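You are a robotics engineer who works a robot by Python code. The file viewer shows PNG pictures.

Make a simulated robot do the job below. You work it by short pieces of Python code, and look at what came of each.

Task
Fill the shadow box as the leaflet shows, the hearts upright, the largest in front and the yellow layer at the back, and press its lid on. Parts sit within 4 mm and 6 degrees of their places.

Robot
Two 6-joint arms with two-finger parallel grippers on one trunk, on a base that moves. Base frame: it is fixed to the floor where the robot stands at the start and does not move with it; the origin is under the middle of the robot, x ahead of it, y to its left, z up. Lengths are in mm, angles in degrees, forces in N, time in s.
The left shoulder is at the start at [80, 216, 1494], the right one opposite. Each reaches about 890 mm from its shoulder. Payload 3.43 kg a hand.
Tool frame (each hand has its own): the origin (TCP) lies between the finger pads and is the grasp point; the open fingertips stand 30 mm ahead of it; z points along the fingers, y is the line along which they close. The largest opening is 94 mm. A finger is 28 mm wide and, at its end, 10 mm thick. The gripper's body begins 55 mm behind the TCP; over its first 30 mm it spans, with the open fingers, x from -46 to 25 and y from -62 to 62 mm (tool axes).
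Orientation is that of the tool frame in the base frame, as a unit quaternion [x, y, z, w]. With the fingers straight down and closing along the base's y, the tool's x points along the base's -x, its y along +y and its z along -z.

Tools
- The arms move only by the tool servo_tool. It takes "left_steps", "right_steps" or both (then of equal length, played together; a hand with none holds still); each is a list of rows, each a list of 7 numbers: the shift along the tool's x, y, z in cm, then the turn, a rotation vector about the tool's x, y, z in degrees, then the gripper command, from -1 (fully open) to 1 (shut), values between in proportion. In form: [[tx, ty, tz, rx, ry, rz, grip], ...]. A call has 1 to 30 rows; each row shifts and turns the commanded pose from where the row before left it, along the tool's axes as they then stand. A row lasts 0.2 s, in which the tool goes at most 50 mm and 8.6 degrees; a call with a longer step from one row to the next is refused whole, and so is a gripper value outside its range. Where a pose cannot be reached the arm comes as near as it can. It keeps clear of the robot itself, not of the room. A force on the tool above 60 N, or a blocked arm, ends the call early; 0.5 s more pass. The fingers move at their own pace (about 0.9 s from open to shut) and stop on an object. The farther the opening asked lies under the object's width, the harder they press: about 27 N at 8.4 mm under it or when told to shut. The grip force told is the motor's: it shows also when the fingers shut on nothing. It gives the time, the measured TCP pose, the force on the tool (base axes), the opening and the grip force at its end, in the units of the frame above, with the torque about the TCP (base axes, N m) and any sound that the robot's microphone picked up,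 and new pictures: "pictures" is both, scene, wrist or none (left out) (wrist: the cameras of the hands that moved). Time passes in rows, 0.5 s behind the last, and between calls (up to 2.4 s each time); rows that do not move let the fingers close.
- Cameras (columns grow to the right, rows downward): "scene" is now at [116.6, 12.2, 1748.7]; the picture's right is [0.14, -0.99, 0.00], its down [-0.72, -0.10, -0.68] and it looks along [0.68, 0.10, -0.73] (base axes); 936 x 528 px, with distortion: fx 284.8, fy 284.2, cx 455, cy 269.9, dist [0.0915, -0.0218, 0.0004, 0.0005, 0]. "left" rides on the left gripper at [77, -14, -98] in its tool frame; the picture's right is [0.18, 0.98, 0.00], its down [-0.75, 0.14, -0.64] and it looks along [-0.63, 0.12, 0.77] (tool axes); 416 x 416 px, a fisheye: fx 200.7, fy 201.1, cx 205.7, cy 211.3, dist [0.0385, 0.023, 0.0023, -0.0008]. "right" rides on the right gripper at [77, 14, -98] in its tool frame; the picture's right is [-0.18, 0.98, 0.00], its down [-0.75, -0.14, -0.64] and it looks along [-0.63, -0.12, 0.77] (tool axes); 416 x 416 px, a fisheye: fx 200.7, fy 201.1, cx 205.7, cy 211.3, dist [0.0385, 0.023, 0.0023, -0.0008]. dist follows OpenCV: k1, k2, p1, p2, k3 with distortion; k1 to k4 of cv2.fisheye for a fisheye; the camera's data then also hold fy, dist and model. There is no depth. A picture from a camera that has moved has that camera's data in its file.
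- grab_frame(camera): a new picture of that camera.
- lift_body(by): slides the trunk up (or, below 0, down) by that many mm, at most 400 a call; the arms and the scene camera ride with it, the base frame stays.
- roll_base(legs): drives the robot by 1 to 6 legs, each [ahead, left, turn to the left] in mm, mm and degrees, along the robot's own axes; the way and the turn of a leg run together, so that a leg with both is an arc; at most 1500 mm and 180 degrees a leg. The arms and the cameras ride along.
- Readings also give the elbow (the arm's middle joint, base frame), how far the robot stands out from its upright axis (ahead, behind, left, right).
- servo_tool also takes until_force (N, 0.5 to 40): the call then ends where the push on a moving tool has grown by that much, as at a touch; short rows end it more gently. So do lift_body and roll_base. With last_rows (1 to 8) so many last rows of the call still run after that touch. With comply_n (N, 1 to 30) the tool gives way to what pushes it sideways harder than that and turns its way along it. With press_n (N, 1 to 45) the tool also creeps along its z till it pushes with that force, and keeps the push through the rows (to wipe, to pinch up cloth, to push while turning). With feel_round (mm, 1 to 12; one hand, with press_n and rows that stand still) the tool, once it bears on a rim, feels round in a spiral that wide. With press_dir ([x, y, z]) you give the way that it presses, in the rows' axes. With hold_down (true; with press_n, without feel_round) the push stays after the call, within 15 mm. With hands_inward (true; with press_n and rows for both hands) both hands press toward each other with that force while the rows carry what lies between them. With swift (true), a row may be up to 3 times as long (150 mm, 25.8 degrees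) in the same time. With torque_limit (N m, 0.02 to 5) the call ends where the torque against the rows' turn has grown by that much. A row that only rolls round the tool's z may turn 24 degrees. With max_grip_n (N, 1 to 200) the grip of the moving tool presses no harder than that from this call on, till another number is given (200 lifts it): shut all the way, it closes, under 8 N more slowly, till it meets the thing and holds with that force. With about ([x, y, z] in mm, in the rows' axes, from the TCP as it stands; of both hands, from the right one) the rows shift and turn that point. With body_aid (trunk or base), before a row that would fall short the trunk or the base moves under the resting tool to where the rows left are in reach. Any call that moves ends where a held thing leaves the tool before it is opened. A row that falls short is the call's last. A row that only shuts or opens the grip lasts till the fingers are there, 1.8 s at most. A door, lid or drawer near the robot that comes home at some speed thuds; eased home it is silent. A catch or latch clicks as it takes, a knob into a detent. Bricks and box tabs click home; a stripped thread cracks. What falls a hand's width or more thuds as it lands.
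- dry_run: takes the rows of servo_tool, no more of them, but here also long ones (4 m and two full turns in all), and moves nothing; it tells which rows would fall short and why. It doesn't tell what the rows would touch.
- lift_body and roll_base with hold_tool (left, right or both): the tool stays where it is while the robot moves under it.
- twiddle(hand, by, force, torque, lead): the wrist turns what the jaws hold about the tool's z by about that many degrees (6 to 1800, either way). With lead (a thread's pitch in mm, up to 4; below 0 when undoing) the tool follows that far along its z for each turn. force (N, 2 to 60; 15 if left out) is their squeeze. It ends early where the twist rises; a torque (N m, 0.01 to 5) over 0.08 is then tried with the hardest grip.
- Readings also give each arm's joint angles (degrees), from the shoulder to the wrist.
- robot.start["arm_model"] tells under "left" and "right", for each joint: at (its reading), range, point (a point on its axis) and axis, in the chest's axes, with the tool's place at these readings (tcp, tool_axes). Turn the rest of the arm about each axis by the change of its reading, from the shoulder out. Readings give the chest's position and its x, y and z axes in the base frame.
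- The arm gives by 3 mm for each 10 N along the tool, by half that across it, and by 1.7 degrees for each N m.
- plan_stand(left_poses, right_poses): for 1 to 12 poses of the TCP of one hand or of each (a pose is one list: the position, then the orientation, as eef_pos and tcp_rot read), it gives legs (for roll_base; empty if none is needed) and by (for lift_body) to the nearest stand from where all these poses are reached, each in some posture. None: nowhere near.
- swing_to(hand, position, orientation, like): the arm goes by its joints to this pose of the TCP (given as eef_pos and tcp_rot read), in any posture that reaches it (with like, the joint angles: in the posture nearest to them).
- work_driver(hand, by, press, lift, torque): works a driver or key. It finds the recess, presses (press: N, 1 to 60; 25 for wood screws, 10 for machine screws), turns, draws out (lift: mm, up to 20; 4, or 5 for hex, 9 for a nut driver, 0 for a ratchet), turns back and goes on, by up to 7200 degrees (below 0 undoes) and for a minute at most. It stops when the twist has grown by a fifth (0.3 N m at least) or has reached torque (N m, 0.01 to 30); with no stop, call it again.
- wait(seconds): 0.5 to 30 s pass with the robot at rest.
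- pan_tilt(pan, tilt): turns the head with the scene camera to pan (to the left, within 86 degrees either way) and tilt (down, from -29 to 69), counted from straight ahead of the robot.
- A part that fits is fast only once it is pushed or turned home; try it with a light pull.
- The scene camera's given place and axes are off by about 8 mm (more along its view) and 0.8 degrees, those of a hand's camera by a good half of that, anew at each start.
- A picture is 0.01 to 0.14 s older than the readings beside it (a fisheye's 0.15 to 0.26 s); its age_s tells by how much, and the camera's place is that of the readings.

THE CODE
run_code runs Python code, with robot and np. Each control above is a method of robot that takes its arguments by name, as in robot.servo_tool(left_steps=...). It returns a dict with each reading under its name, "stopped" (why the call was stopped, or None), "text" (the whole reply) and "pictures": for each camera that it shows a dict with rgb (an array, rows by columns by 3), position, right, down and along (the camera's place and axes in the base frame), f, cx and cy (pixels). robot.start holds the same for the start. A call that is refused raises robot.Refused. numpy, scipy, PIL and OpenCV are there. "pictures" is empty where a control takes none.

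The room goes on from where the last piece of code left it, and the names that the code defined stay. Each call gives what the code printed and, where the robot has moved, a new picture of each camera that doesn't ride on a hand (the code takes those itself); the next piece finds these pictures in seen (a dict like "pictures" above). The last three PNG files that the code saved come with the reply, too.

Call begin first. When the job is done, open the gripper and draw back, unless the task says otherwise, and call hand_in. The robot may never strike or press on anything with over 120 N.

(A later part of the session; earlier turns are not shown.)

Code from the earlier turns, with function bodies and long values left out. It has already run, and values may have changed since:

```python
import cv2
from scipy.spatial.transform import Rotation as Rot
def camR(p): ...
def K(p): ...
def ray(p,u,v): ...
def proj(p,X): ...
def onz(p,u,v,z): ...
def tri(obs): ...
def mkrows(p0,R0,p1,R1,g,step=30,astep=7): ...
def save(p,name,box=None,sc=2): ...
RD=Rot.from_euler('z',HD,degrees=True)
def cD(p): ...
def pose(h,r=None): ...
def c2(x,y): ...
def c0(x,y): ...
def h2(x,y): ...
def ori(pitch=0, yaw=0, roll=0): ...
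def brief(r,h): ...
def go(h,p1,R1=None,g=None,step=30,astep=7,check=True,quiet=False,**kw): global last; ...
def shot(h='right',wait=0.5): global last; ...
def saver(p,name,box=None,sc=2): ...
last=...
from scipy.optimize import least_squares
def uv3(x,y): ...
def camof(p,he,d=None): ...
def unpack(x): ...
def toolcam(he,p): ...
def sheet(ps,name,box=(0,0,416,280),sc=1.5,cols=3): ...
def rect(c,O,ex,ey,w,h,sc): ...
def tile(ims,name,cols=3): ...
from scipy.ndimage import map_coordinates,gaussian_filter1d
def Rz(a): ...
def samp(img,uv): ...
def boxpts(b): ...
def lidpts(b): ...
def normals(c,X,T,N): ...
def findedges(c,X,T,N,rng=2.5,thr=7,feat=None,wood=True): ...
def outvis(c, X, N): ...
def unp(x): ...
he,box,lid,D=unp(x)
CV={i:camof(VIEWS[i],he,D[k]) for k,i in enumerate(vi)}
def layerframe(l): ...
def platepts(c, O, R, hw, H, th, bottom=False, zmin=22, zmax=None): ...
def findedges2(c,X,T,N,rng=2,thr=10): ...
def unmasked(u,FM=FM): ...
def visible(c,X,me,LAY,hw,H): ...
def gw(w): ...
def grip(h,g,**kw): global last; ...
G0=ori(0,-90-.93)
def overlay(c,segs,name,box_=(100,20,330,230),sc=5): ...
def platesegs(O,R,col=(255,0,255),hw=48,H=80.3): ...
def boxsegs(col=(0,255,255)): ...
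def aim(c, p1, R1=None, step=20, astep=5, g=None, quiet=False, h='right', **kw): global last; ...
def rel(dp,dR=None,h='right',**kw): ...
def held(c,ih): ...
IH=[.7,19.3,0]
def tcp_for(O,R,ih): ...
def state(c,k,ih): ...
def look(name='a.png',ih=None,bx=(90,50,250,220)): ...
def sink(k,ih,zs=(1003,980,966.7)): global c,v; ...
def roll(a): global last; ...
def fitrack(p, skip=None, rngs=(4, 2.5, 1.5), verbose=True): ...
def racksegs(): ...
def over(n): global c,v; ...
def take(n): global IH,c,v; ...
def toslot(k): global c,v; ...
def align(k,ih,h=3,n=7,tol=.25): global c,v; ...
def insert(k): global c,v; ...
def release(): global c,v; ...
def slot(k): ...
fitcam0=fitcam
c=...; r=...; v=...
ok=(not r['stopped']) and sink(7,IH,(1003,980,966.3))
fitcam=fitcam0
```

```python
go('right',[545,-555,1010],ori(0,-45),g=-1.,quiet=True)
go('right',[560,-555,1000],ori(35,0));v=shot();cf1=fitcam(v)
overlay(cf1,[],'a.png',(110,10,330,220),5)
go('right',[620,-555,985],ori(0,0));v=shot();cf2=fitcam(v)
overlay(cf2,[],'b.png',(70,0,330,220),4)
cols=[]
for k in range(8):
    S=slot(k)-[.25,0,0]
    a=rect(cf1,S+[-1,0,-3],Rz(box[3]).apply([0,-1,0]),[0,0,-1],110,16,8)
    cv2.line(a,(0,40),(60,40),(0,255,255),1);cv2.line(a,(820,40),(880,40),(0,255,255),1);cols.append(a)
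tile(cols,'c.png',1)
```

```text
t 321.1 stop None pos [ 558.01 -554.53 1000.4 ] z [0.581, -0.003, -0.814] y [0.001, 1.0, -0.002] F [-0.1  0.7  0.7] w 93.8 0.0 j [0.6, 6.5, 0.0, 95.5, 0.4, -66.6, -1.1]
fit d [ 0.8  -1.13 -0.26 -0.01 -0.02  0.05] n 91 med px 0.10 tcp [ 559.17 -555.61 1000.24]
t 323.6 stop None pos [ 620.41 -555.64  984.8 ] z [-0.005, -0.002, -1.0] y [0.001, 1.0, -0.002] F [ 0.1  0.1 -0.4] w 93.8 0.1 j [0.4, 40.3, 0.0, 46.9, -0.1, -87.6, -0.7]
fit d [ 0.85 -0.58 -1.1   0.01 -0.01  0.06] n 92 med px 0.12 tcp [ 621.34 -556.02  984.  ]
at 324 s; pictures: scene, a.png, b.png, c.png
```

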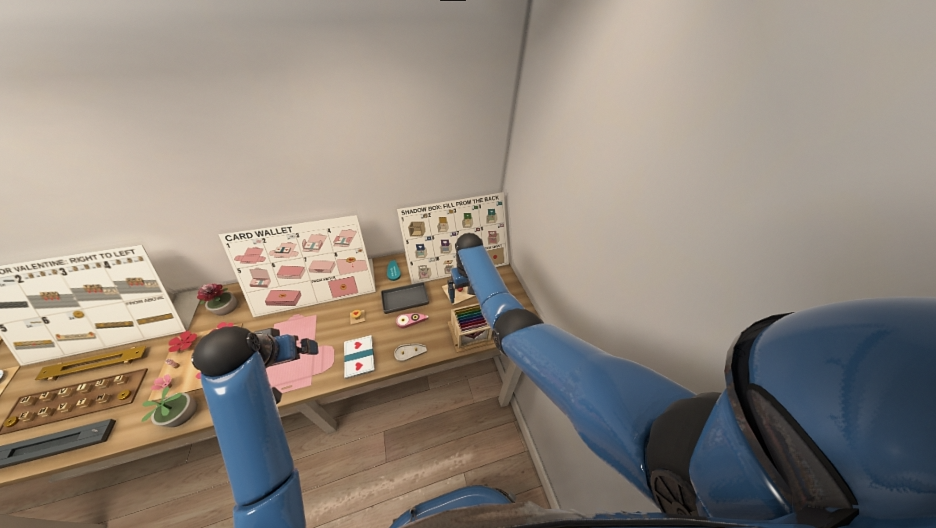

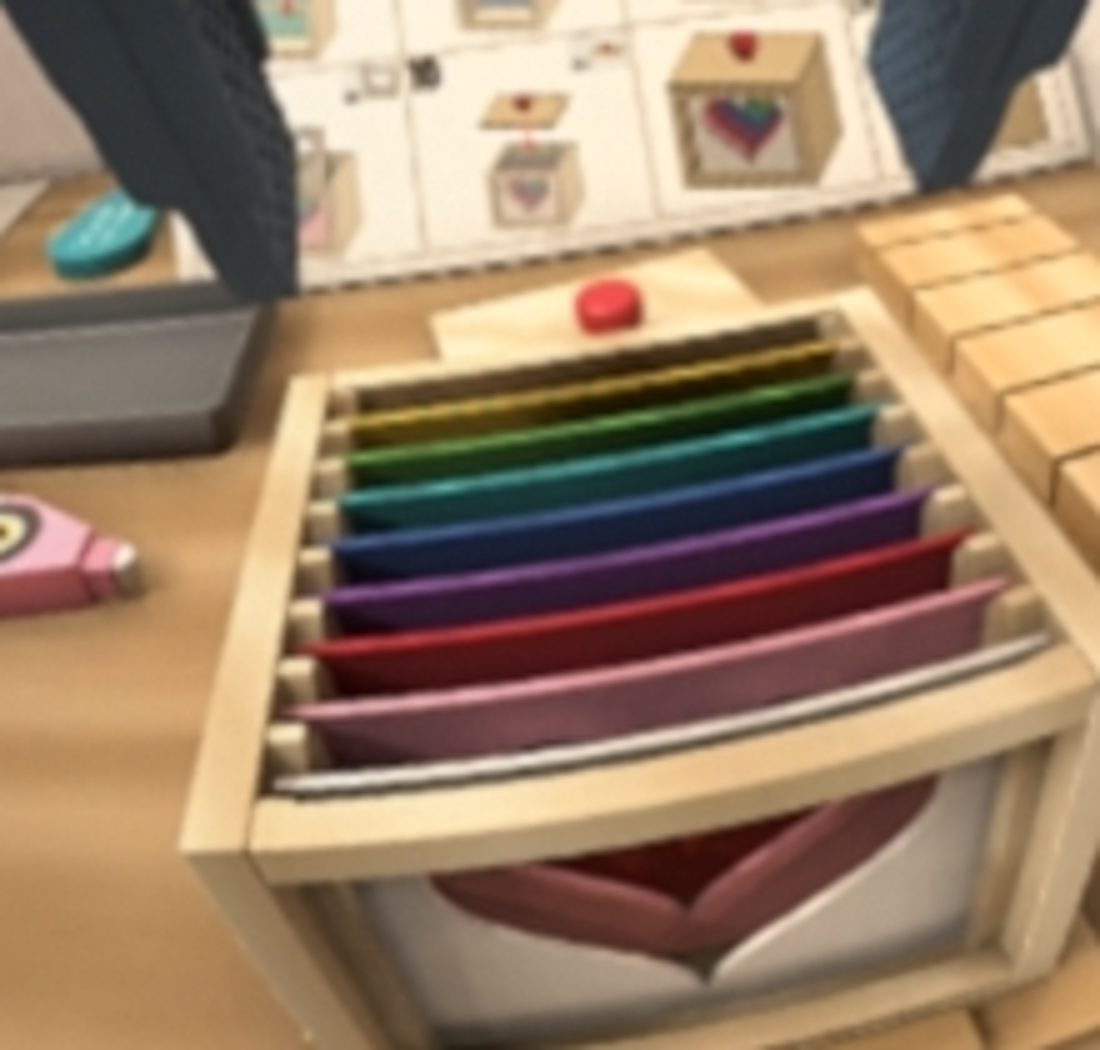

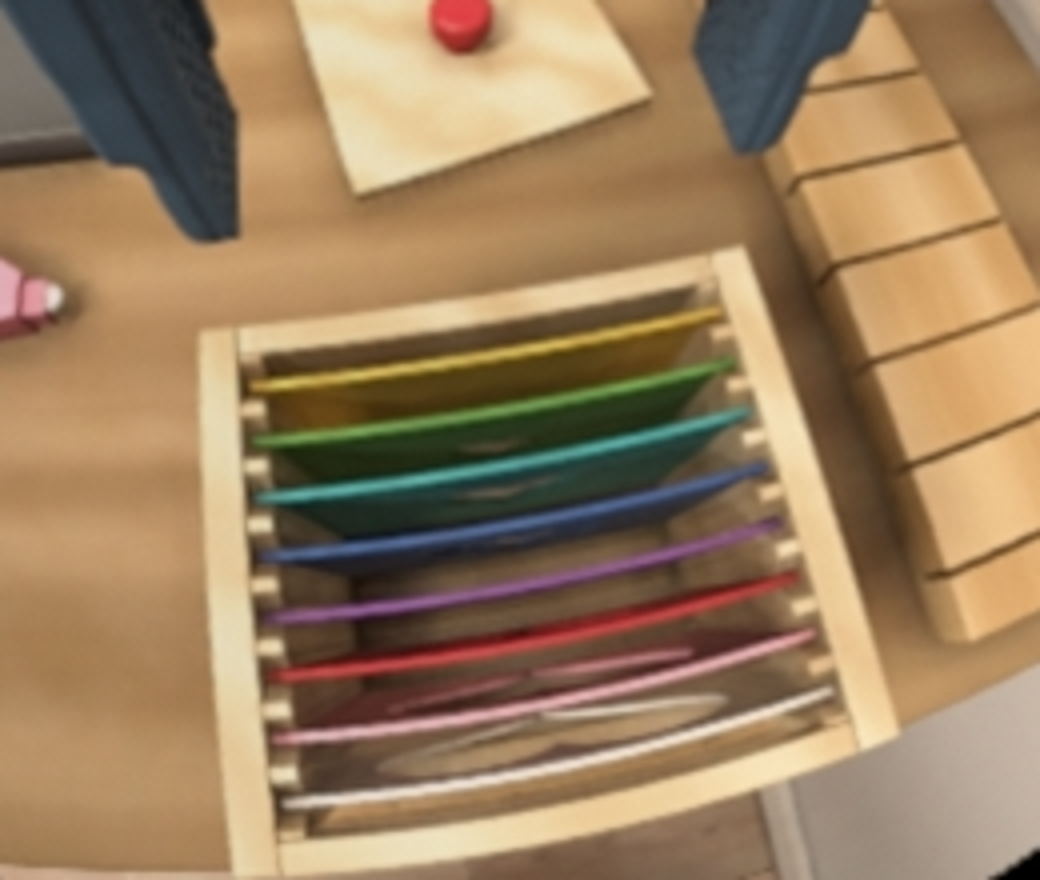

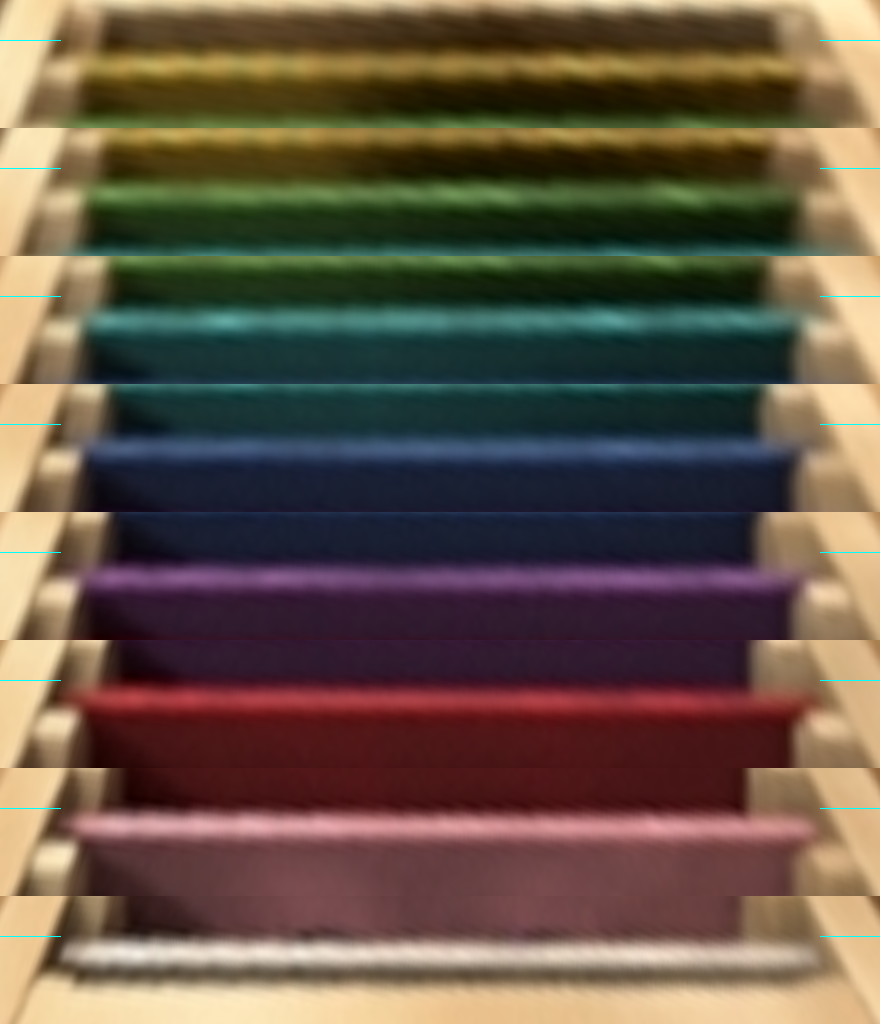

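```python
go('right',[500,-555,1000],ori(0,-45),quiet=True)
roll(185)
go('right',[560,-552,995],G0,g=gw(40),quiet=True)
go('right',[547.3,-549.8,977],G0);v=shot();cref=fitcam(v)
go('right',[640,-560,990],G0,quiet=True)
GL=ori(0,-90+lid[3])
LV=[]
for p_,R_ in [([731.6,-590,930],GL),([725,-575,925],ori(0,-90+lid[3],25)),([731.6,-567.5,915],GL)]:
    go('right',p_,R_);v=shot();LV.append(camof(v,he))
def lidsegs(l,col=(255,0,255)):
    q=Rz(l[3]).apply([[l[5],l[4],0],[l[5],-l[4],0],[-l[5],-l[4],0],[-l[5],l[4],0]])+l[:3]
    return [(q[i],q[(i+1)%4],col) for i in range(4)]
overlay(cref,boxsegs(),'a.png',(70,0,330,230),4)
overlay(LV[1],lidsegs(lid),'b.png',(70,0,330,230),4)
overlay(LV[2],lidsegs(lid),'c.png',(70,0,330,230),4);
```

```text
roll None [ 151.38 -335.08    0.  ] 47.9
t 331.9 stop None pos [ 547.42 -550.06  977.8 ] z [-0.002, 0.006, -1.0] y [1.0, -0.014, -0.002] F [-0.1 -0.2 -0.3] w 40.0 0.0 j [0.1, -5.1, 0.0, 111.2, 0.4, -106.4, 90.6]
fit d [ 0.11 -0.38 -0.28 -0.01  0.    0.03] n 65 med px 0.08 tcp [ 548.57 -550.85  976.92]
t 335.2 stop None pos [ 730.98 -590.38  929.8 ] z [-0.0, -0.004, -1.0] y [0.983, 0.182, -0.001] F [-0.1  0.4 -0.5] w 40.0 0.1 j [4.2, 25.1, 0.0, 63.2, -0.3, -88.3, 75.0]
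t 336.9 stop None pos [ 724.78 -572.7   925.1 ] z [0.002, -0.423, -0.906] y [0.983, 0.166, -0.076] F [-0.2 -1.3  0.2] w 40.0 0.1 j [-7.5, 25.0, 0.0, 58.8, -25.0, -87.4, 88.7]
t 338.5 stop None pos [ 732.07 -568.98  913.9 ] z [-0.002, 0.008, -1.0] y [0.983, 0.185, -0.0] F [ 0.3 -0.1  0.5] w 40.0 0.1 j [2.1, 25.6, 0.0, 59.7, 0.3, -85.4, 76.9]
at 339 s; pictures: scene, a.png, b.png, c.png
```

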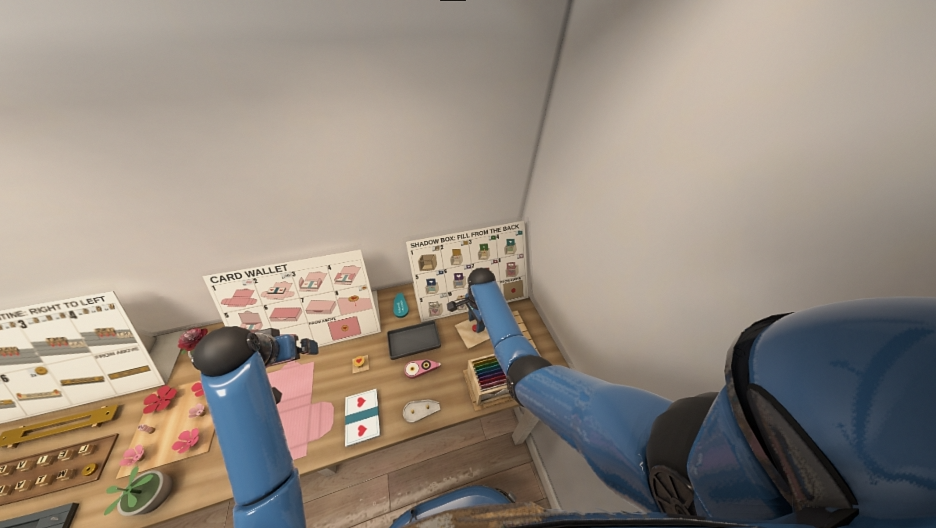

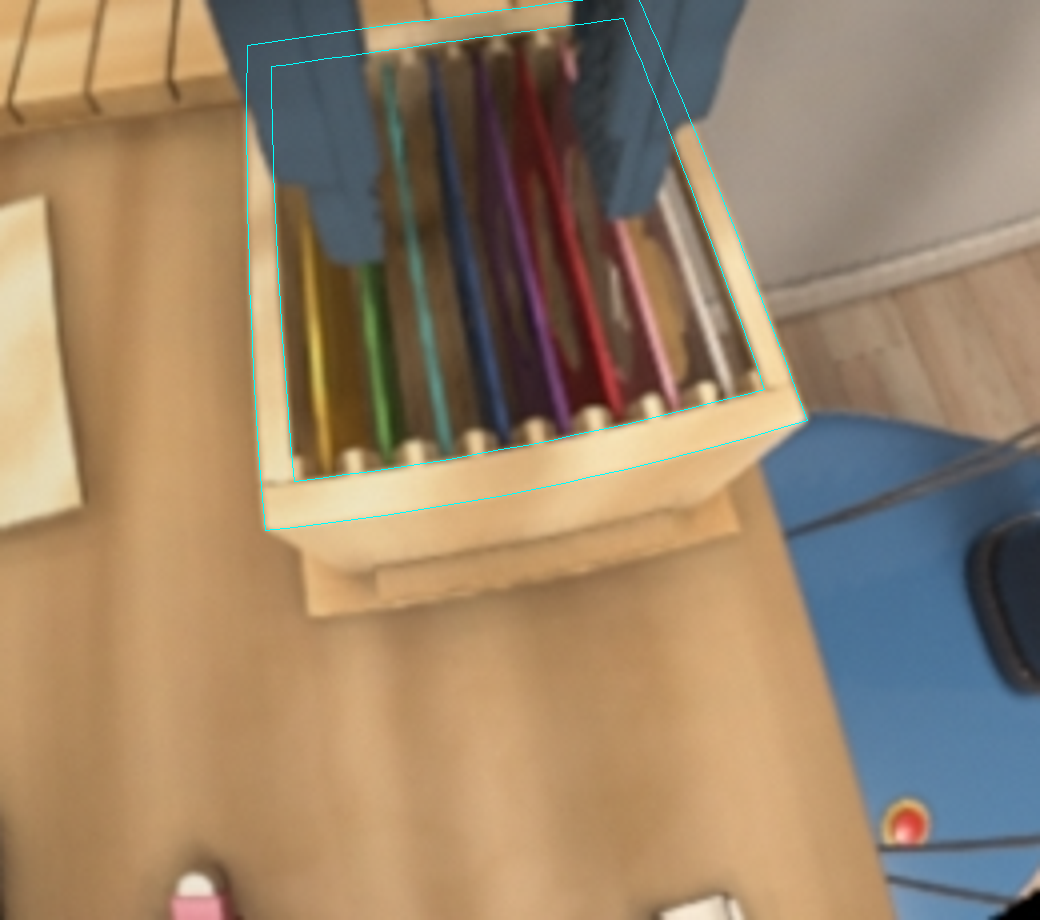

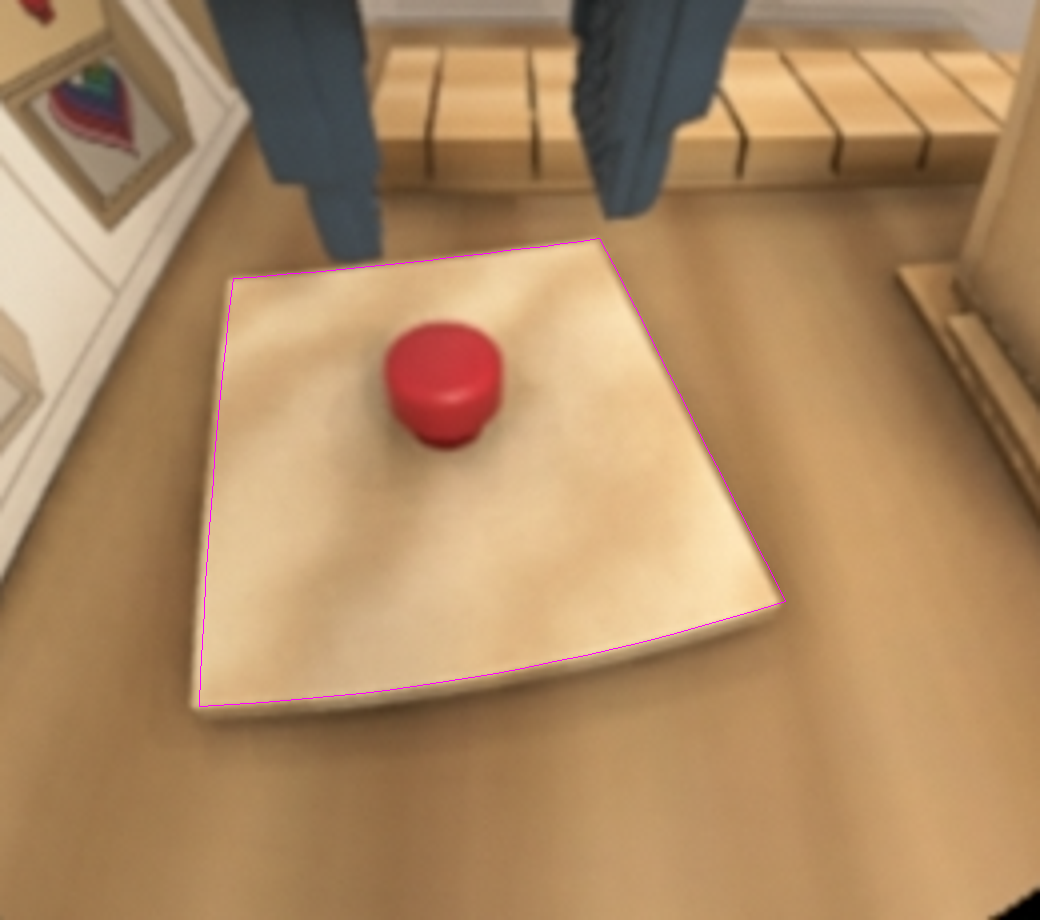

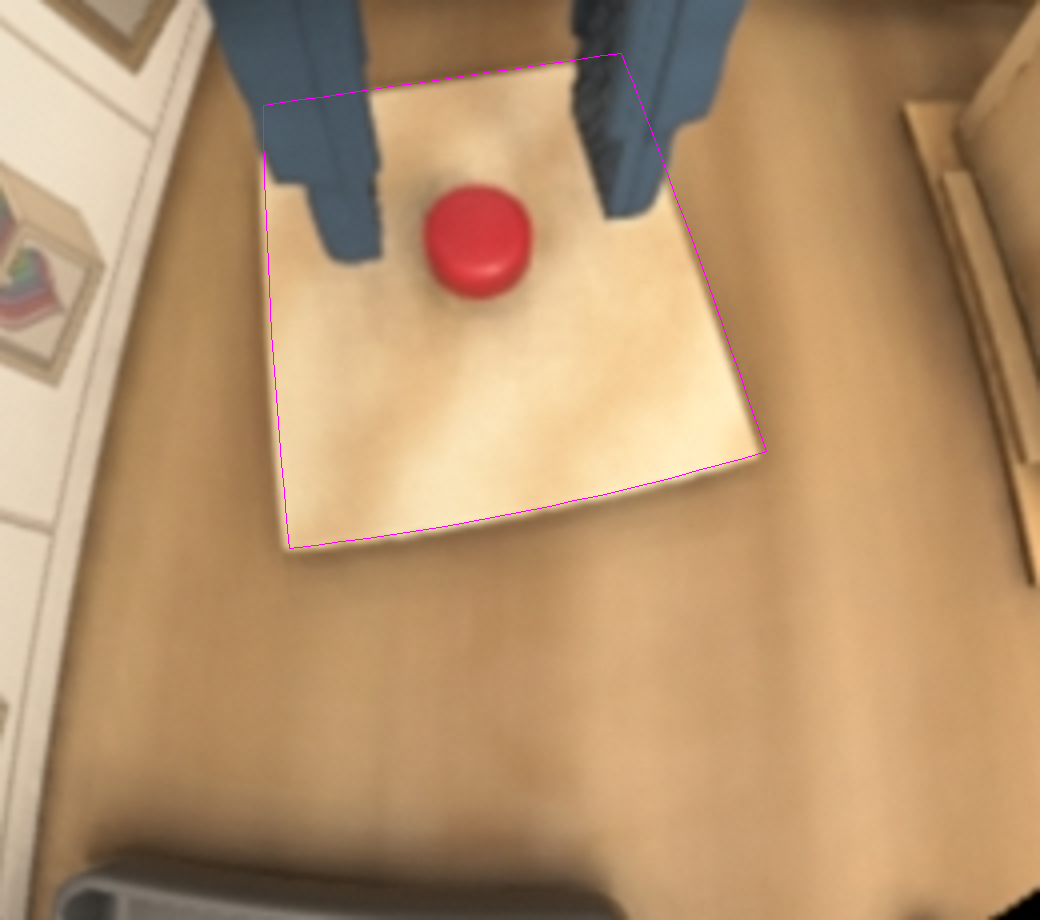

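```python
def fitlid(c0,l0,free=(1,1,1,1),rngs=(4,2.5,1.5),tilt=False):
    # lid pose as seen by the given camera
    l=np.array(l0,float);d=np.zeros(6)
    def pts(d):
        X,T,N=lidpts([0,0,0,0,l[4],l[5]]);R=Rot.from_rotvec([d[4],d[5],0],degrees=True)*Rz(l[3]+d[3])
        return R.apply(X)+l[:3]+d[:3],R.apply(T),R.apply(N)
    for rng in rngs:
        X,T,N=pts(d);near=~outvis(c0,X,N);Xe=X-np.outer(near,[0,0,3.])
        ok,u,n=findedges(c0,Xe,T,N,rng,thr=5)
        def res(d):
            Xe=pts(d)[0]-np.outer(near,[0,0,3.]);e=np.sum((proj(c0,Xe[ok])-u[ok])*n[ok],1)/.3/max(1,rng/2)
            return np.r_[d/[4,4,2,2,.5 if tilt else .02,.5 if tilt else .02],np.sign(e)*np.sqrt(np.log1p(e*e))]
        so=least_squares(res,d,max_nfev=20);d=so.x
    o=l.copy();o[:4]+=d[:4];print('lid',o[:4],'tilt',d[4:],'n',ok.sum(),'med px %.2f'%(np.median(np.abs(so.fun[6:]))*.3));return o
ls=[fitlid(q,lid) for q in LV]
def redblob(q):
    im=q['rgb'].astype(float);m=((im[...,0]>1.9*im[...,1])&(im[...,0]>60)).astype(np.uint8)
    n,lab,st,ce=cv2.connectedComponentsWithStats(m);u=proj(q,[731.6,-567.5,860])[0]
    k=1+np.argmin(np.linalg.norm(ce[1:]-u,axis=1)+1000*(st[1:,4]<60));return ce[k],st[k]
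obs=[]
for q,l in zip(LV,ls):
    q2=dict(q);q2['position']=q['position']-(l[:3]-lid[:3]);obs.append((q2,*redblob(q)[0]))
for i in (7,8,17,3,6): obs.append((CV[i],*redblob(CV[i])[0]))
print(tri(obs),redblob(LV[2])[1]*np.linalg.norm(LV[2]['position']-[731.6,-567.5,861])/203)
c=LV[2];l=ls[2]
aim(c,[l[0],l[1],l[2]+34],ori(0,-90+l[3]),step=6,until_force=3)
v=shot();c=camof(v,he);l=fitlid(c,l);print('tcp-lid',c['tcp']-l[:3],(ori(0,-90+l[3]).inv()*c['R']).as_rotvec(degrees=True))
overlay(c,lidsegs(l),'a.png',(50,20,350,250),4);
```

```text
lid [ 732.7  -567.79  848.33   10.5 ] tilt [-0. -0.] n 35 med px 0.04
lid [ 733.03 -568.03  848.9    10.59] tilt [0.01 0.  ] n 39 med px 0.10
lid [ 733.04 -566.95  848.07   10.56] tilt [0. 0.] n 30 med px 0.05
(array([ 731.87, -567.66,  861.06]), [array([ 0.2, -0.6]), array([0.5, 1.2]), array([ 0.3, -0.5]), array([-0.4,  0.1]), array([-0.2, -0. ]), array([-0.,  0.]), array([-0. ,  0.1]), array([-0.2, -0. ])]) [171.15 134.66  23.46  24.33 524.73]
t 340.8 stop None pos [ 731.04 -566.95  883.8 ] z [-0.004, -0.004, -1.0] y [0.983, 0.185, -0.005] F [-0.  -0.6  0.9] w 40.0 0.1 j [1.6, 27.7, 0.0, 50.6, -0.3, -78.6, 77.5]
lid [ 731.05 -568.01  848.35   10.57] tilt [0. 0.] n 30 med px 0.07
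tcp-lid [ 0.12  0.77 35.75] [ 0.3  -0.2  -0.01]
at 341 s; pictures: scene, a.png
```

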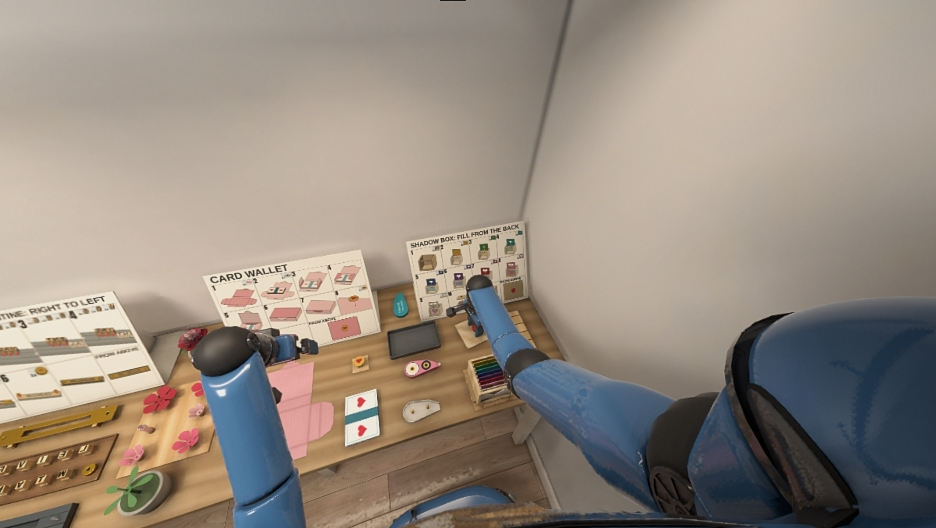

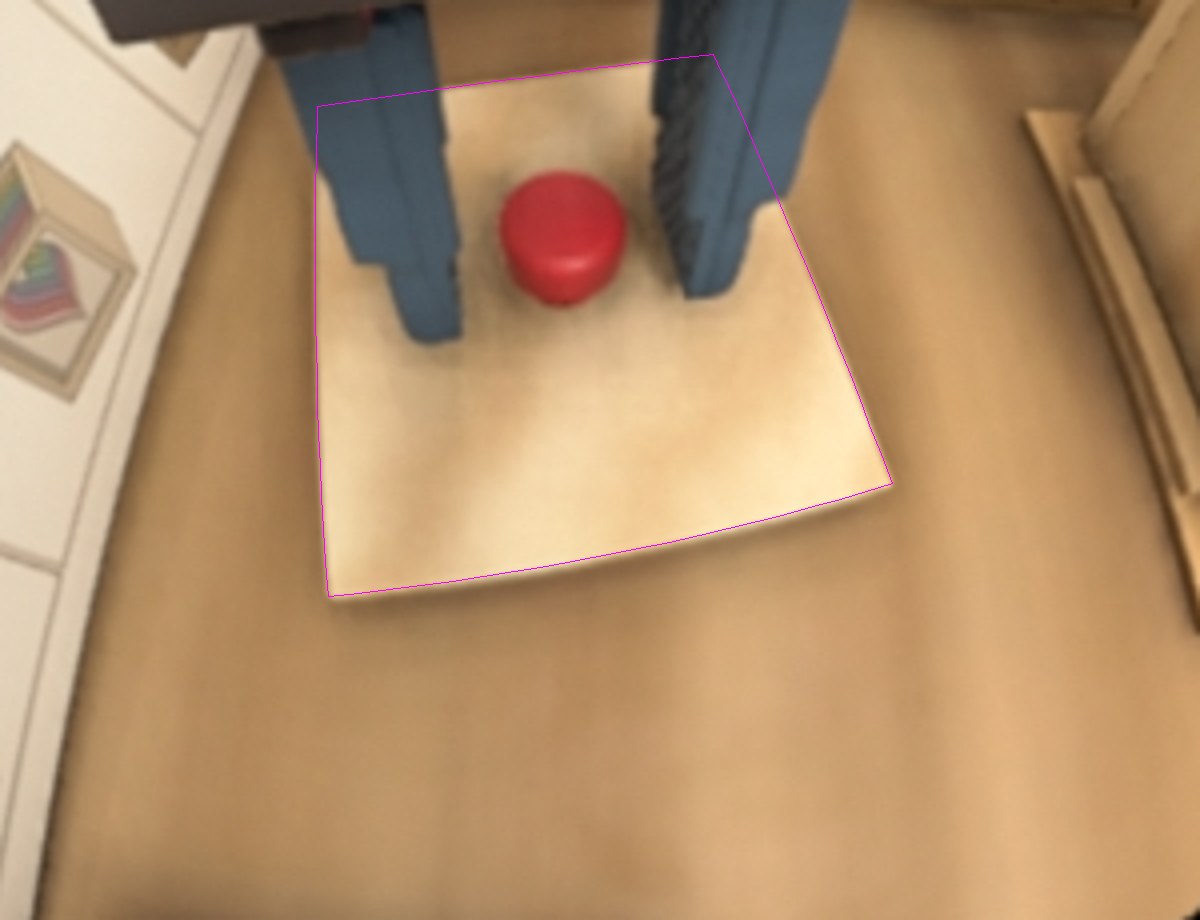

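```python
aim(c,[l[0],l[1],l[2]+32.3],None,step=2,until_force=3,quiet=True)
v=shot();c=camof(v,he);l=fitlid(c,l);print('tcp-lid',c['tcp']-l[:3])
grip('right',1.0);brief(last,'right')
v=shot();c=camof(v,he);l=fitlid(c,l,tilt=True);print('tcp-lid',c['tcp']-l[:3])
LIH=c['R'].inv().apply(l[:3]-c['tcp']);LIR=c['R'].inv()*Rz(l[3])
rel([0,0,20],step=5,quiet=True);rel([0,0,95],step=20)
v=shot();c=camof(v,he)
l=lid.copy();l[:3]=c['tcp']+c['R'].apply(LIH);l[3]=(c['R']*LIR).as_euler('zyx',degrees=True)[0];print(l)
l=fitlid(c,l,tilt=True);print(c['R'].inv().apply(l[:3]-c['tcp']),LIH,last['right_mean force'])
overlay(c,lidsegs(l),'a.png',(50,20,350,250),4);
```

```text
lid [ 730.66 -567.62  849.04   10.59] tilt [0. 0.] n 29 med px 0.11
tcp-lid [ 0.05 -0.29 32.46]
t 343.2 stop None pos [ 730.85 -567.93  881.  ] z [-0.005, -0.003, -1.0] y [0.983, 0.185, -0.006] F [ 0.8 -0.3  0.1] w 22.3 26.6 j [1.7, 28.0, 0.0, 49.4, -0.3, -77.7, 77.4]
lid [ 730.56 -567.75  849.14   10.67] tilt [0.17 0.08] n 30 med px 0.06
tcp-lid [ 0.29 -0.17 31.86]
t 346.4 stop None pos [ 732.29 -567.58  994.2 ] z [-0.004, -0.004, -1.0] y [0.983, 0.184, -0.005] F [ 0.6 -0.1 -0.5] w 22.3 26.7 j [1.7, 24.8, 0.0, 75.5, -0.3, -100.6, 77.4]
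[ 732.16 -567.61  962.04   10.56   56.52   49.97]
lid [ 732.08 -567.    962.22   10.63] tilt [-0.16  0.03] n 26 med px 0.06
[ 0.89 -0.03 31.68] [ 0.28 -0.07 31.86] [0.36, 0.26, -0.62]
at 347 s; pictures: scene, a.png
```

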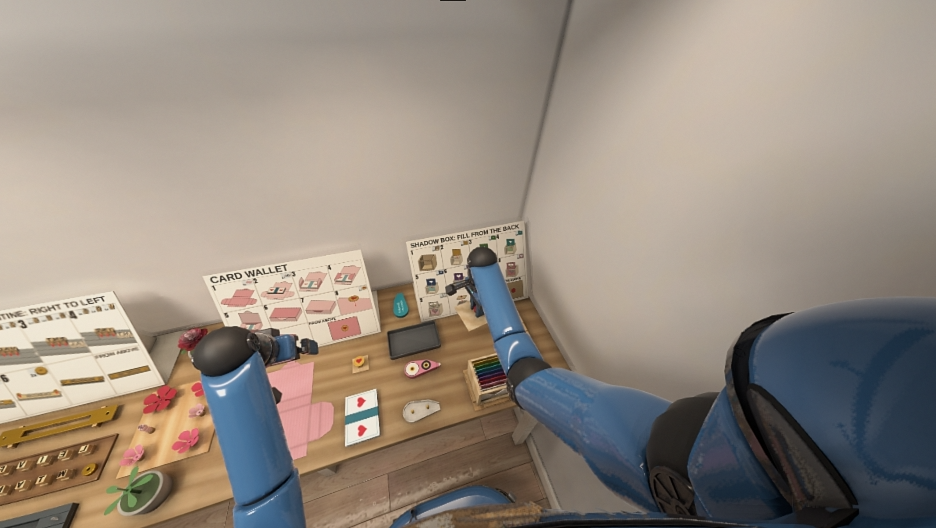

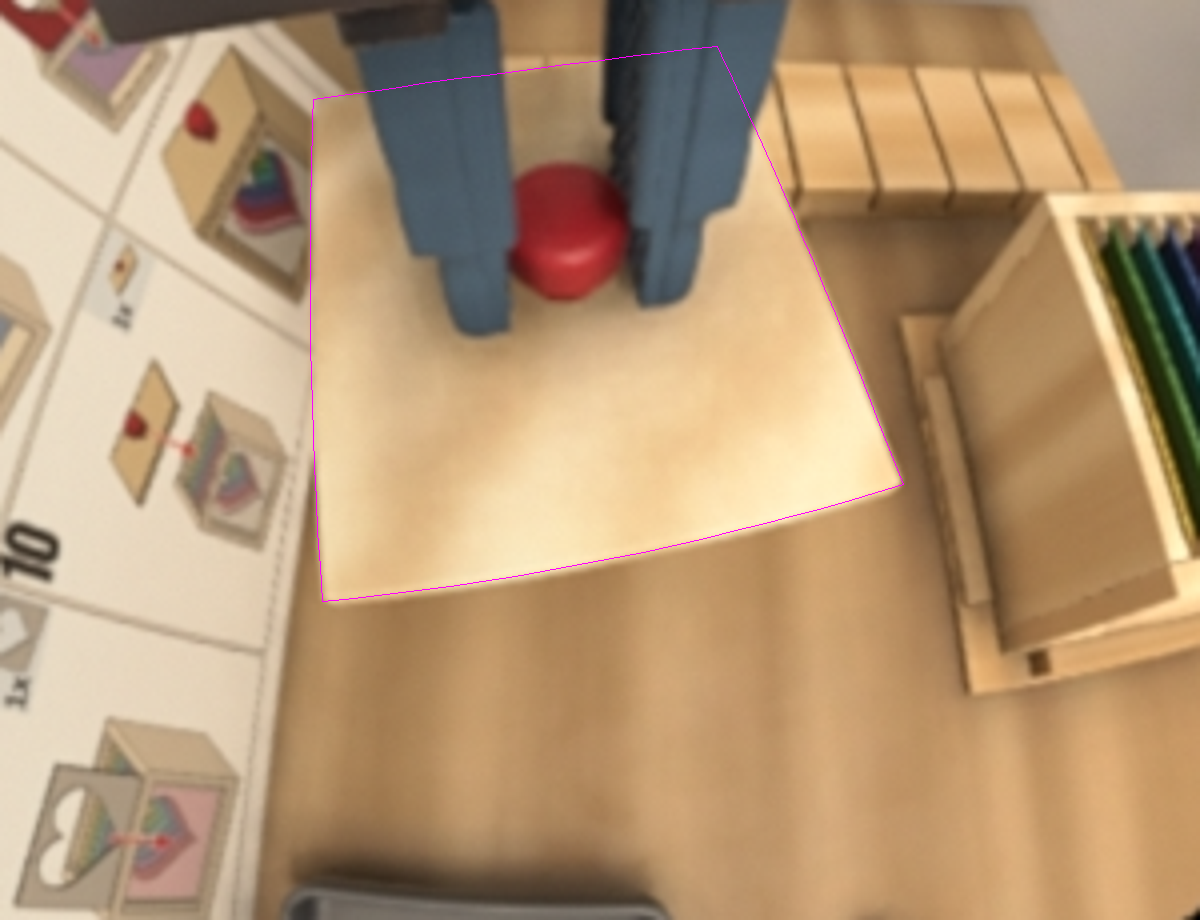

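```python
LIH=(c['R'].inv().apply(l[:3]-c['tcp'])+LIH)/2;LIR=c['R'].inv()*Rz(l[3]);print(LIH)
from scipy.ndimage import gaussian_filter
def bp(p):
    g=np.log(p['rgb'].astype(float).mean(-1)+5);return gaussian_filter(g,.7)-gaussian_filter(g,3)
Rb=Rz(box[3])
def B(q): return Rb.apply(q)+box[:3]
# points: the near wall's face with its corner edges, and the tray
a,b=np.meshgrid(np.arange(-54,54.1,.8),np.arange(-78,-8,2.5));W1=B(np.c_[a.ravel(),np.full(a.size,box[4]),b.ravel()])
a,b=np.meshgrid(np.arange(-66,66.1,1.),np.arange(57,74,1.));W2=B(np.c_[a.ravel(),b.ravel(),np.full(a.size,846-box[2])])
WP=np.r_[W1,W2];u=proj(cref,WP);I0=map_coordinates(bp(cref),[u[:,1],u[:,0]],order=1)
keep=np.r_[np.abs(Rb.inv().apply(W1-box[:3])[:,0])>45,np.ones(len(W2),bool)];WP,I0=WP[keep],I0[keep]
def fitref(p):
    I=bp(p)
    def res(d):
        u=proj(camof(p,he,d),WP);e=(map_coordinates(I,[u[:,1],u[:,0]],order=3,prefilter=False)-I0)/.02
        return np.r_[d/[1.5,1.5,.8,.08,.08,.12],np.sign(e)*np.sqrt(np.log1p(e*e))*.35]
    so=min([least_squares(res,np.r_[dx,dy,0,0,0,0],diff_step=None,max_nfev=30) for dx,dy in((0,0),(1.5,0),(-1.5,0),(0,1.5),(0,-1.5))],key=lambda s:s.cost)
    q=camof(p,he,so.x);print('ref d',so.x,'cost %.1f'%so.cost,'tcp',q['tcp']);return q
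def lidstate(c):
    o=c['tcp']+c['R'].apply(LIH);e=Rb.inv().apply(o-box[:3]);a=(Rb.inv()*c['R']*LIR).as_rotvec(degrees=True)
    print('  lid top vs rim',e,'rot',a,'F',RD.inv().apply(last.get('right_mean force',last['right_force'])).round(1),'M',RD.inv().apply(last['right_moment']).round(2));return e,a
RT=Rb*LIR.inv()
def lidtcp(h,dy=0): return B([0,dy,h])-RT.apply(LIH)
go('right',lidtcp(25,-14),RT,step=20)
v=shot();c=fitref(v);lidstate(c)
c2=fitcam(v,sel=lambda c,X:Rb.inv().apply(X-box[:3])[:,1]>46)
overlay(c,boxsegs(),'a.png',(70,0,330,230),4);
```

```text
[ 0.58 -0.05 31.77]
t 349.3 stop None pos [ 544.62 -566.41  991.5 ] z [0.003, -0.001, -1.0] y [1.0, -0.016, 0.003] F [ 0.5 -0.4 -0.1] w 22.3 26.9 j [2.7, -5.3, 0.0, 113.9, -0.1, -108.5, 87.8]
ref d [ 1.28 -0.48 -0.14 -0.04  0.    0.06] cost 107.8 tcp [ 546.12 -566.69  991.16]
  lid top vs rim [ -0.9  -16.39  24.48] rot [ 0.06 -0.34  0.12] F [-0.2  0.3 -0.4] M [ 0.02 -0.01  0.02]
fit d [ 0.66 -0.51  0.17 -0.   -0.    0.01] n 17 med px 0.06 tcp [ 545.5  -566.72  991.47]
at 350 s; pictures: scene, a.png
```

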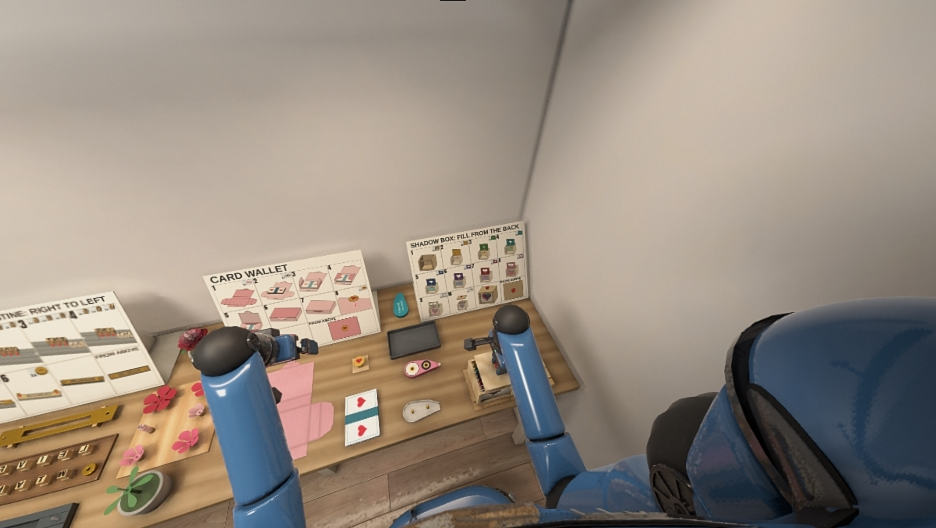

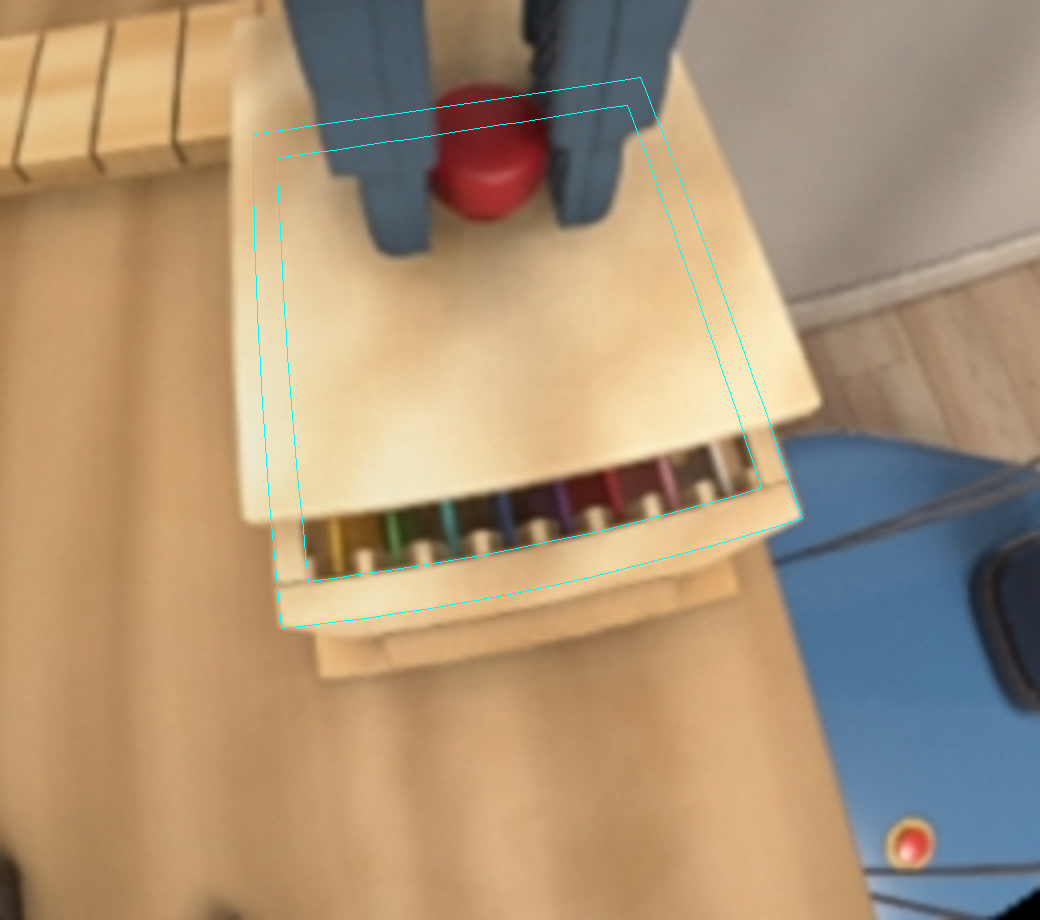

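```python
def lidalign(h,n=6):
    global c,v
    for i in range(n):
        e=Rb.inv().apply(c['tcp']+c['R'].apply(LIH)-box[:3]);a=(Rb.inv()*c['R']*LIR).as_rotvec(degrees=True)
        if i and abs(e[0])<.3 and abs(e[1])<.3 and np.abs(a).max()<.35: break
        R=c['R'] if np.abs(a).max()<.3 else Rot.from_rotvec(-.7*a,degrees=True)*c['R']
        p=B([0,0,h])-R.apply(LIH);g=1 if i==0 else .75;p[:2]=c['tcp'][:2]+g*(p[:2]-c['tcp'][:2])
        aim(c,p,R,step=6,quiet=True,until_force=4)
        v=shot();c=fitref(v);lidstate(c)
lidalign(10.5)
l=lid.copy();l[:3]=c['tcp']+c['R'].apply(LIH);l[3]=(c['R']*LIR).as_euler('zyx',degrees=True)[0]
a=overlay(c,boxsegs()+lidsegs(l),None,(110,40,290,200),4);tile([a,overlay(c,[],None,(110,40,290,200),4)],'a.png',2)
```

```text
ref d [ 0.81 -0.7  -0.07  0.01  0.   -0.02] cost 26.8 tcp [ 547.34 -550.07  977.43]
  lid top vs rim [-0.12  0.35 10.75] rot [ 0.24 -0.04  0.05] F [-0.3  0.1 -0.5] M [-0.   -0.03 -0.01]
ref d [ 0.88 -0.77 -0.18  0.02  0.   -0.02] cost 30.5 tcp [ 547.41 -550.15  977.42]
  lid top vs rim [-0.04  0.28 10.74] rot [ 0.24 -0.04  0.04] F [-0.2 -0.1 -0.6] M [ 0.01 -0.01 -0.03]
at 352 s; pictures: scene, a.png
```

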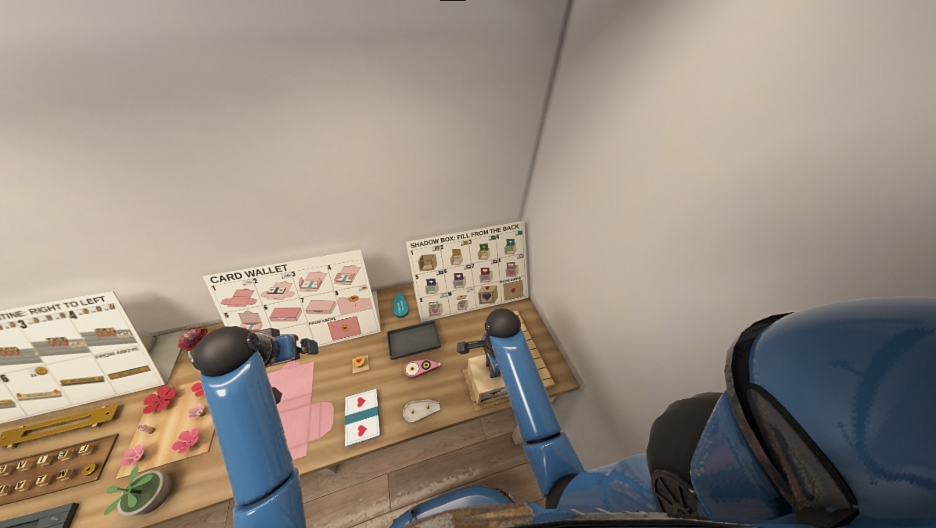

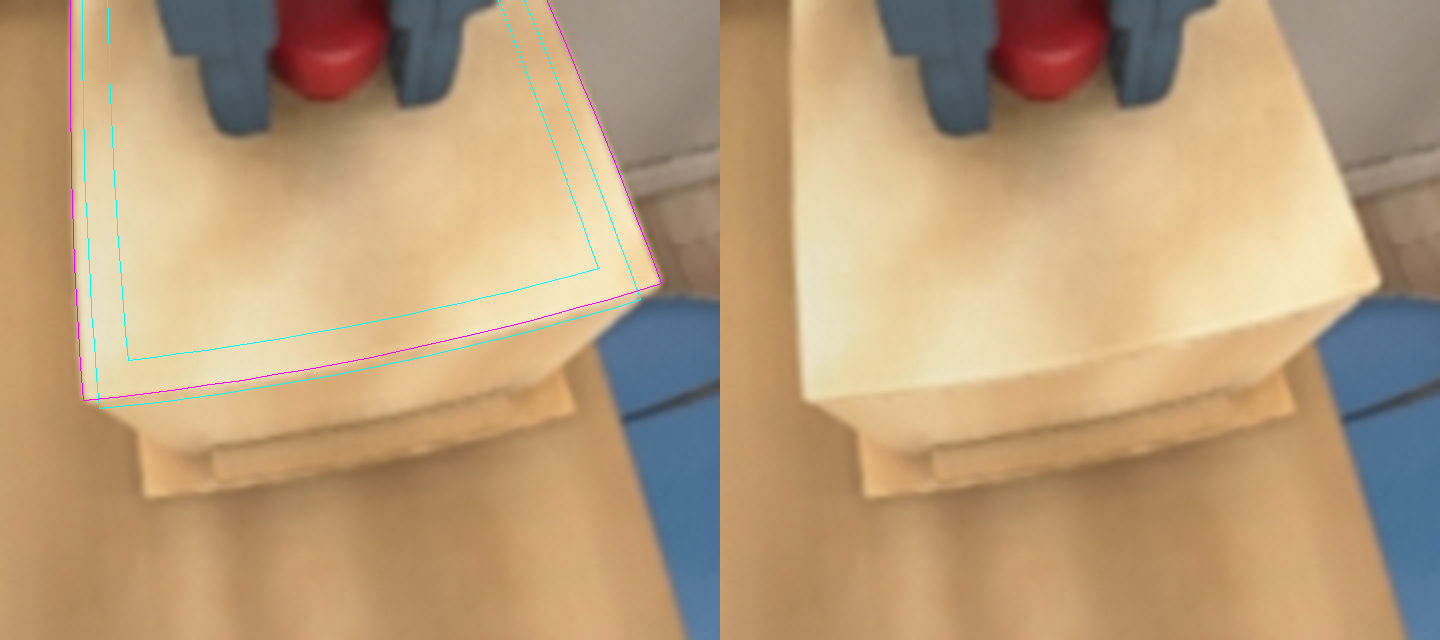

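```python
def extra(r):
    base=('time','left_','right_','right joints','trunk','robot x','stands','chest','head')
    print([l for l in r['text'].split('\n') if not l.startswith(base)])
r=rel([0,-.2,-11],step=.8,until_force=4);extra(r)
v=shot();c=fitref(v);lidstate(c)
```

```text
t 354.9 stop stopped in row 10 (right hand): the force on the tool changed by as much as was asked; the commanded pose now lies on the row's line, as far along as the tool got pos [ 547.07 -549.97  972.6 ] z [-0.006, -0.002, -1.0] y [1.0, -0.016, -0.006] F [0.5 0.2 0.5] w 22.3 27.1 j [-0.2, -5.2, 0.0, 110.5, -0.1, -105.7, 90.8]
["stopped in row 10 (right hand): the force on the tool changed by as much as was asked; the commanded pose now lies on the row's line, as far along as the tool got"]
ref d [ 0.75 -0.28  0.18  0.09  0.02 -0.  ] cost 27.1 tcp [ 547.81 -550.25  972.78]
  lid top vs rim [0.31 0.14 6.1 ] rot [0.17 0.04 0.06] F [-0.2 -0.3  1.3] M [-0.01  0.    0.  ]
at 355 s; pictures: scene
```

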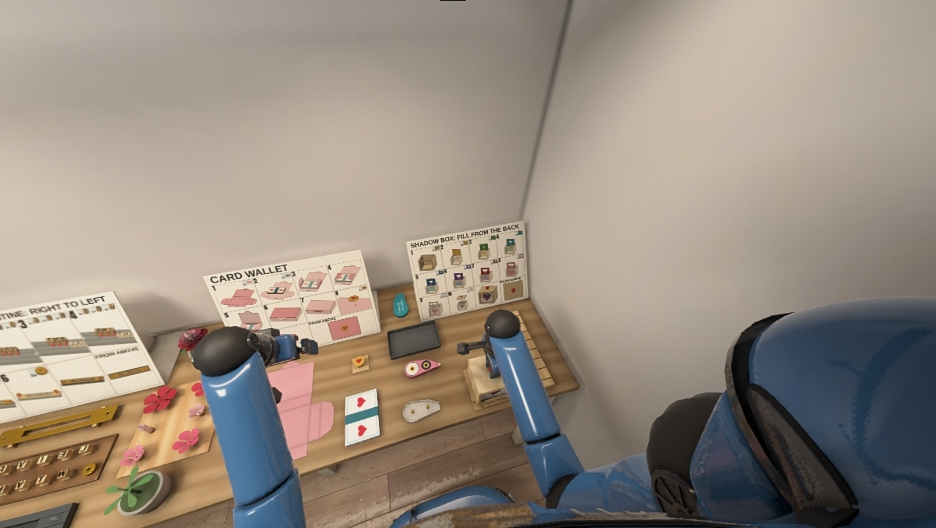

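```python
last=robot.servo_tool(right_steps=[[0,0,0,0,0,0,1.]]*10,press_n=15,pictures='none');brief(last,'right');extra(last)
v=shot();c=fitref(v);lidstate(c)
l=lid.copy();l[:3]=c['tcp']+c['R'].apply(LIH);l[3]=(c['R']*LIR).as_euler('zyx',degrees=True)[0]
l=fitlid(c,l,tilt=True);print(Rb.inv().apply(l[:3]-box[:3]))
a=overlay(c,boxsegs()+lidsegs(l),None,(110,40,290,200),4);tile([a,overlay(c,[],None,(110,40,290,200),4)],'a.png',2)
```

```text
t 357.6 stop None pos [ 546.93 -549.96  972.3 ] z [-0.002, -0.001, -1.0] y [1.0, -0.014, -0.002] F [-0.8 -0.3 14.4] w 22.3 27.5 j [-0.2, -5.2, 0.0, 110.3, -0.1, -105.3, 90.8]
['heard: snap']
ref d [ 0.8  -0.41  0.08  0.02  0.   -0.08] cost 32.8 tcp [ 547.73 -550.38  972.38]
  lid top vs rim [0.36 0.02 5.7 ] rot [ 0.18 -0.19  0.09] F [-1.7 -1.3 14.4] M [0.   0.04 0.  ]
lid [ 547.5  -549.97  940.94   -0.89] tilt [ 0.02 -0.13] n 26 med px 0.11
[ 0.24 -0.15  6.03]
at 358 s; pictures: scene, a.png
```

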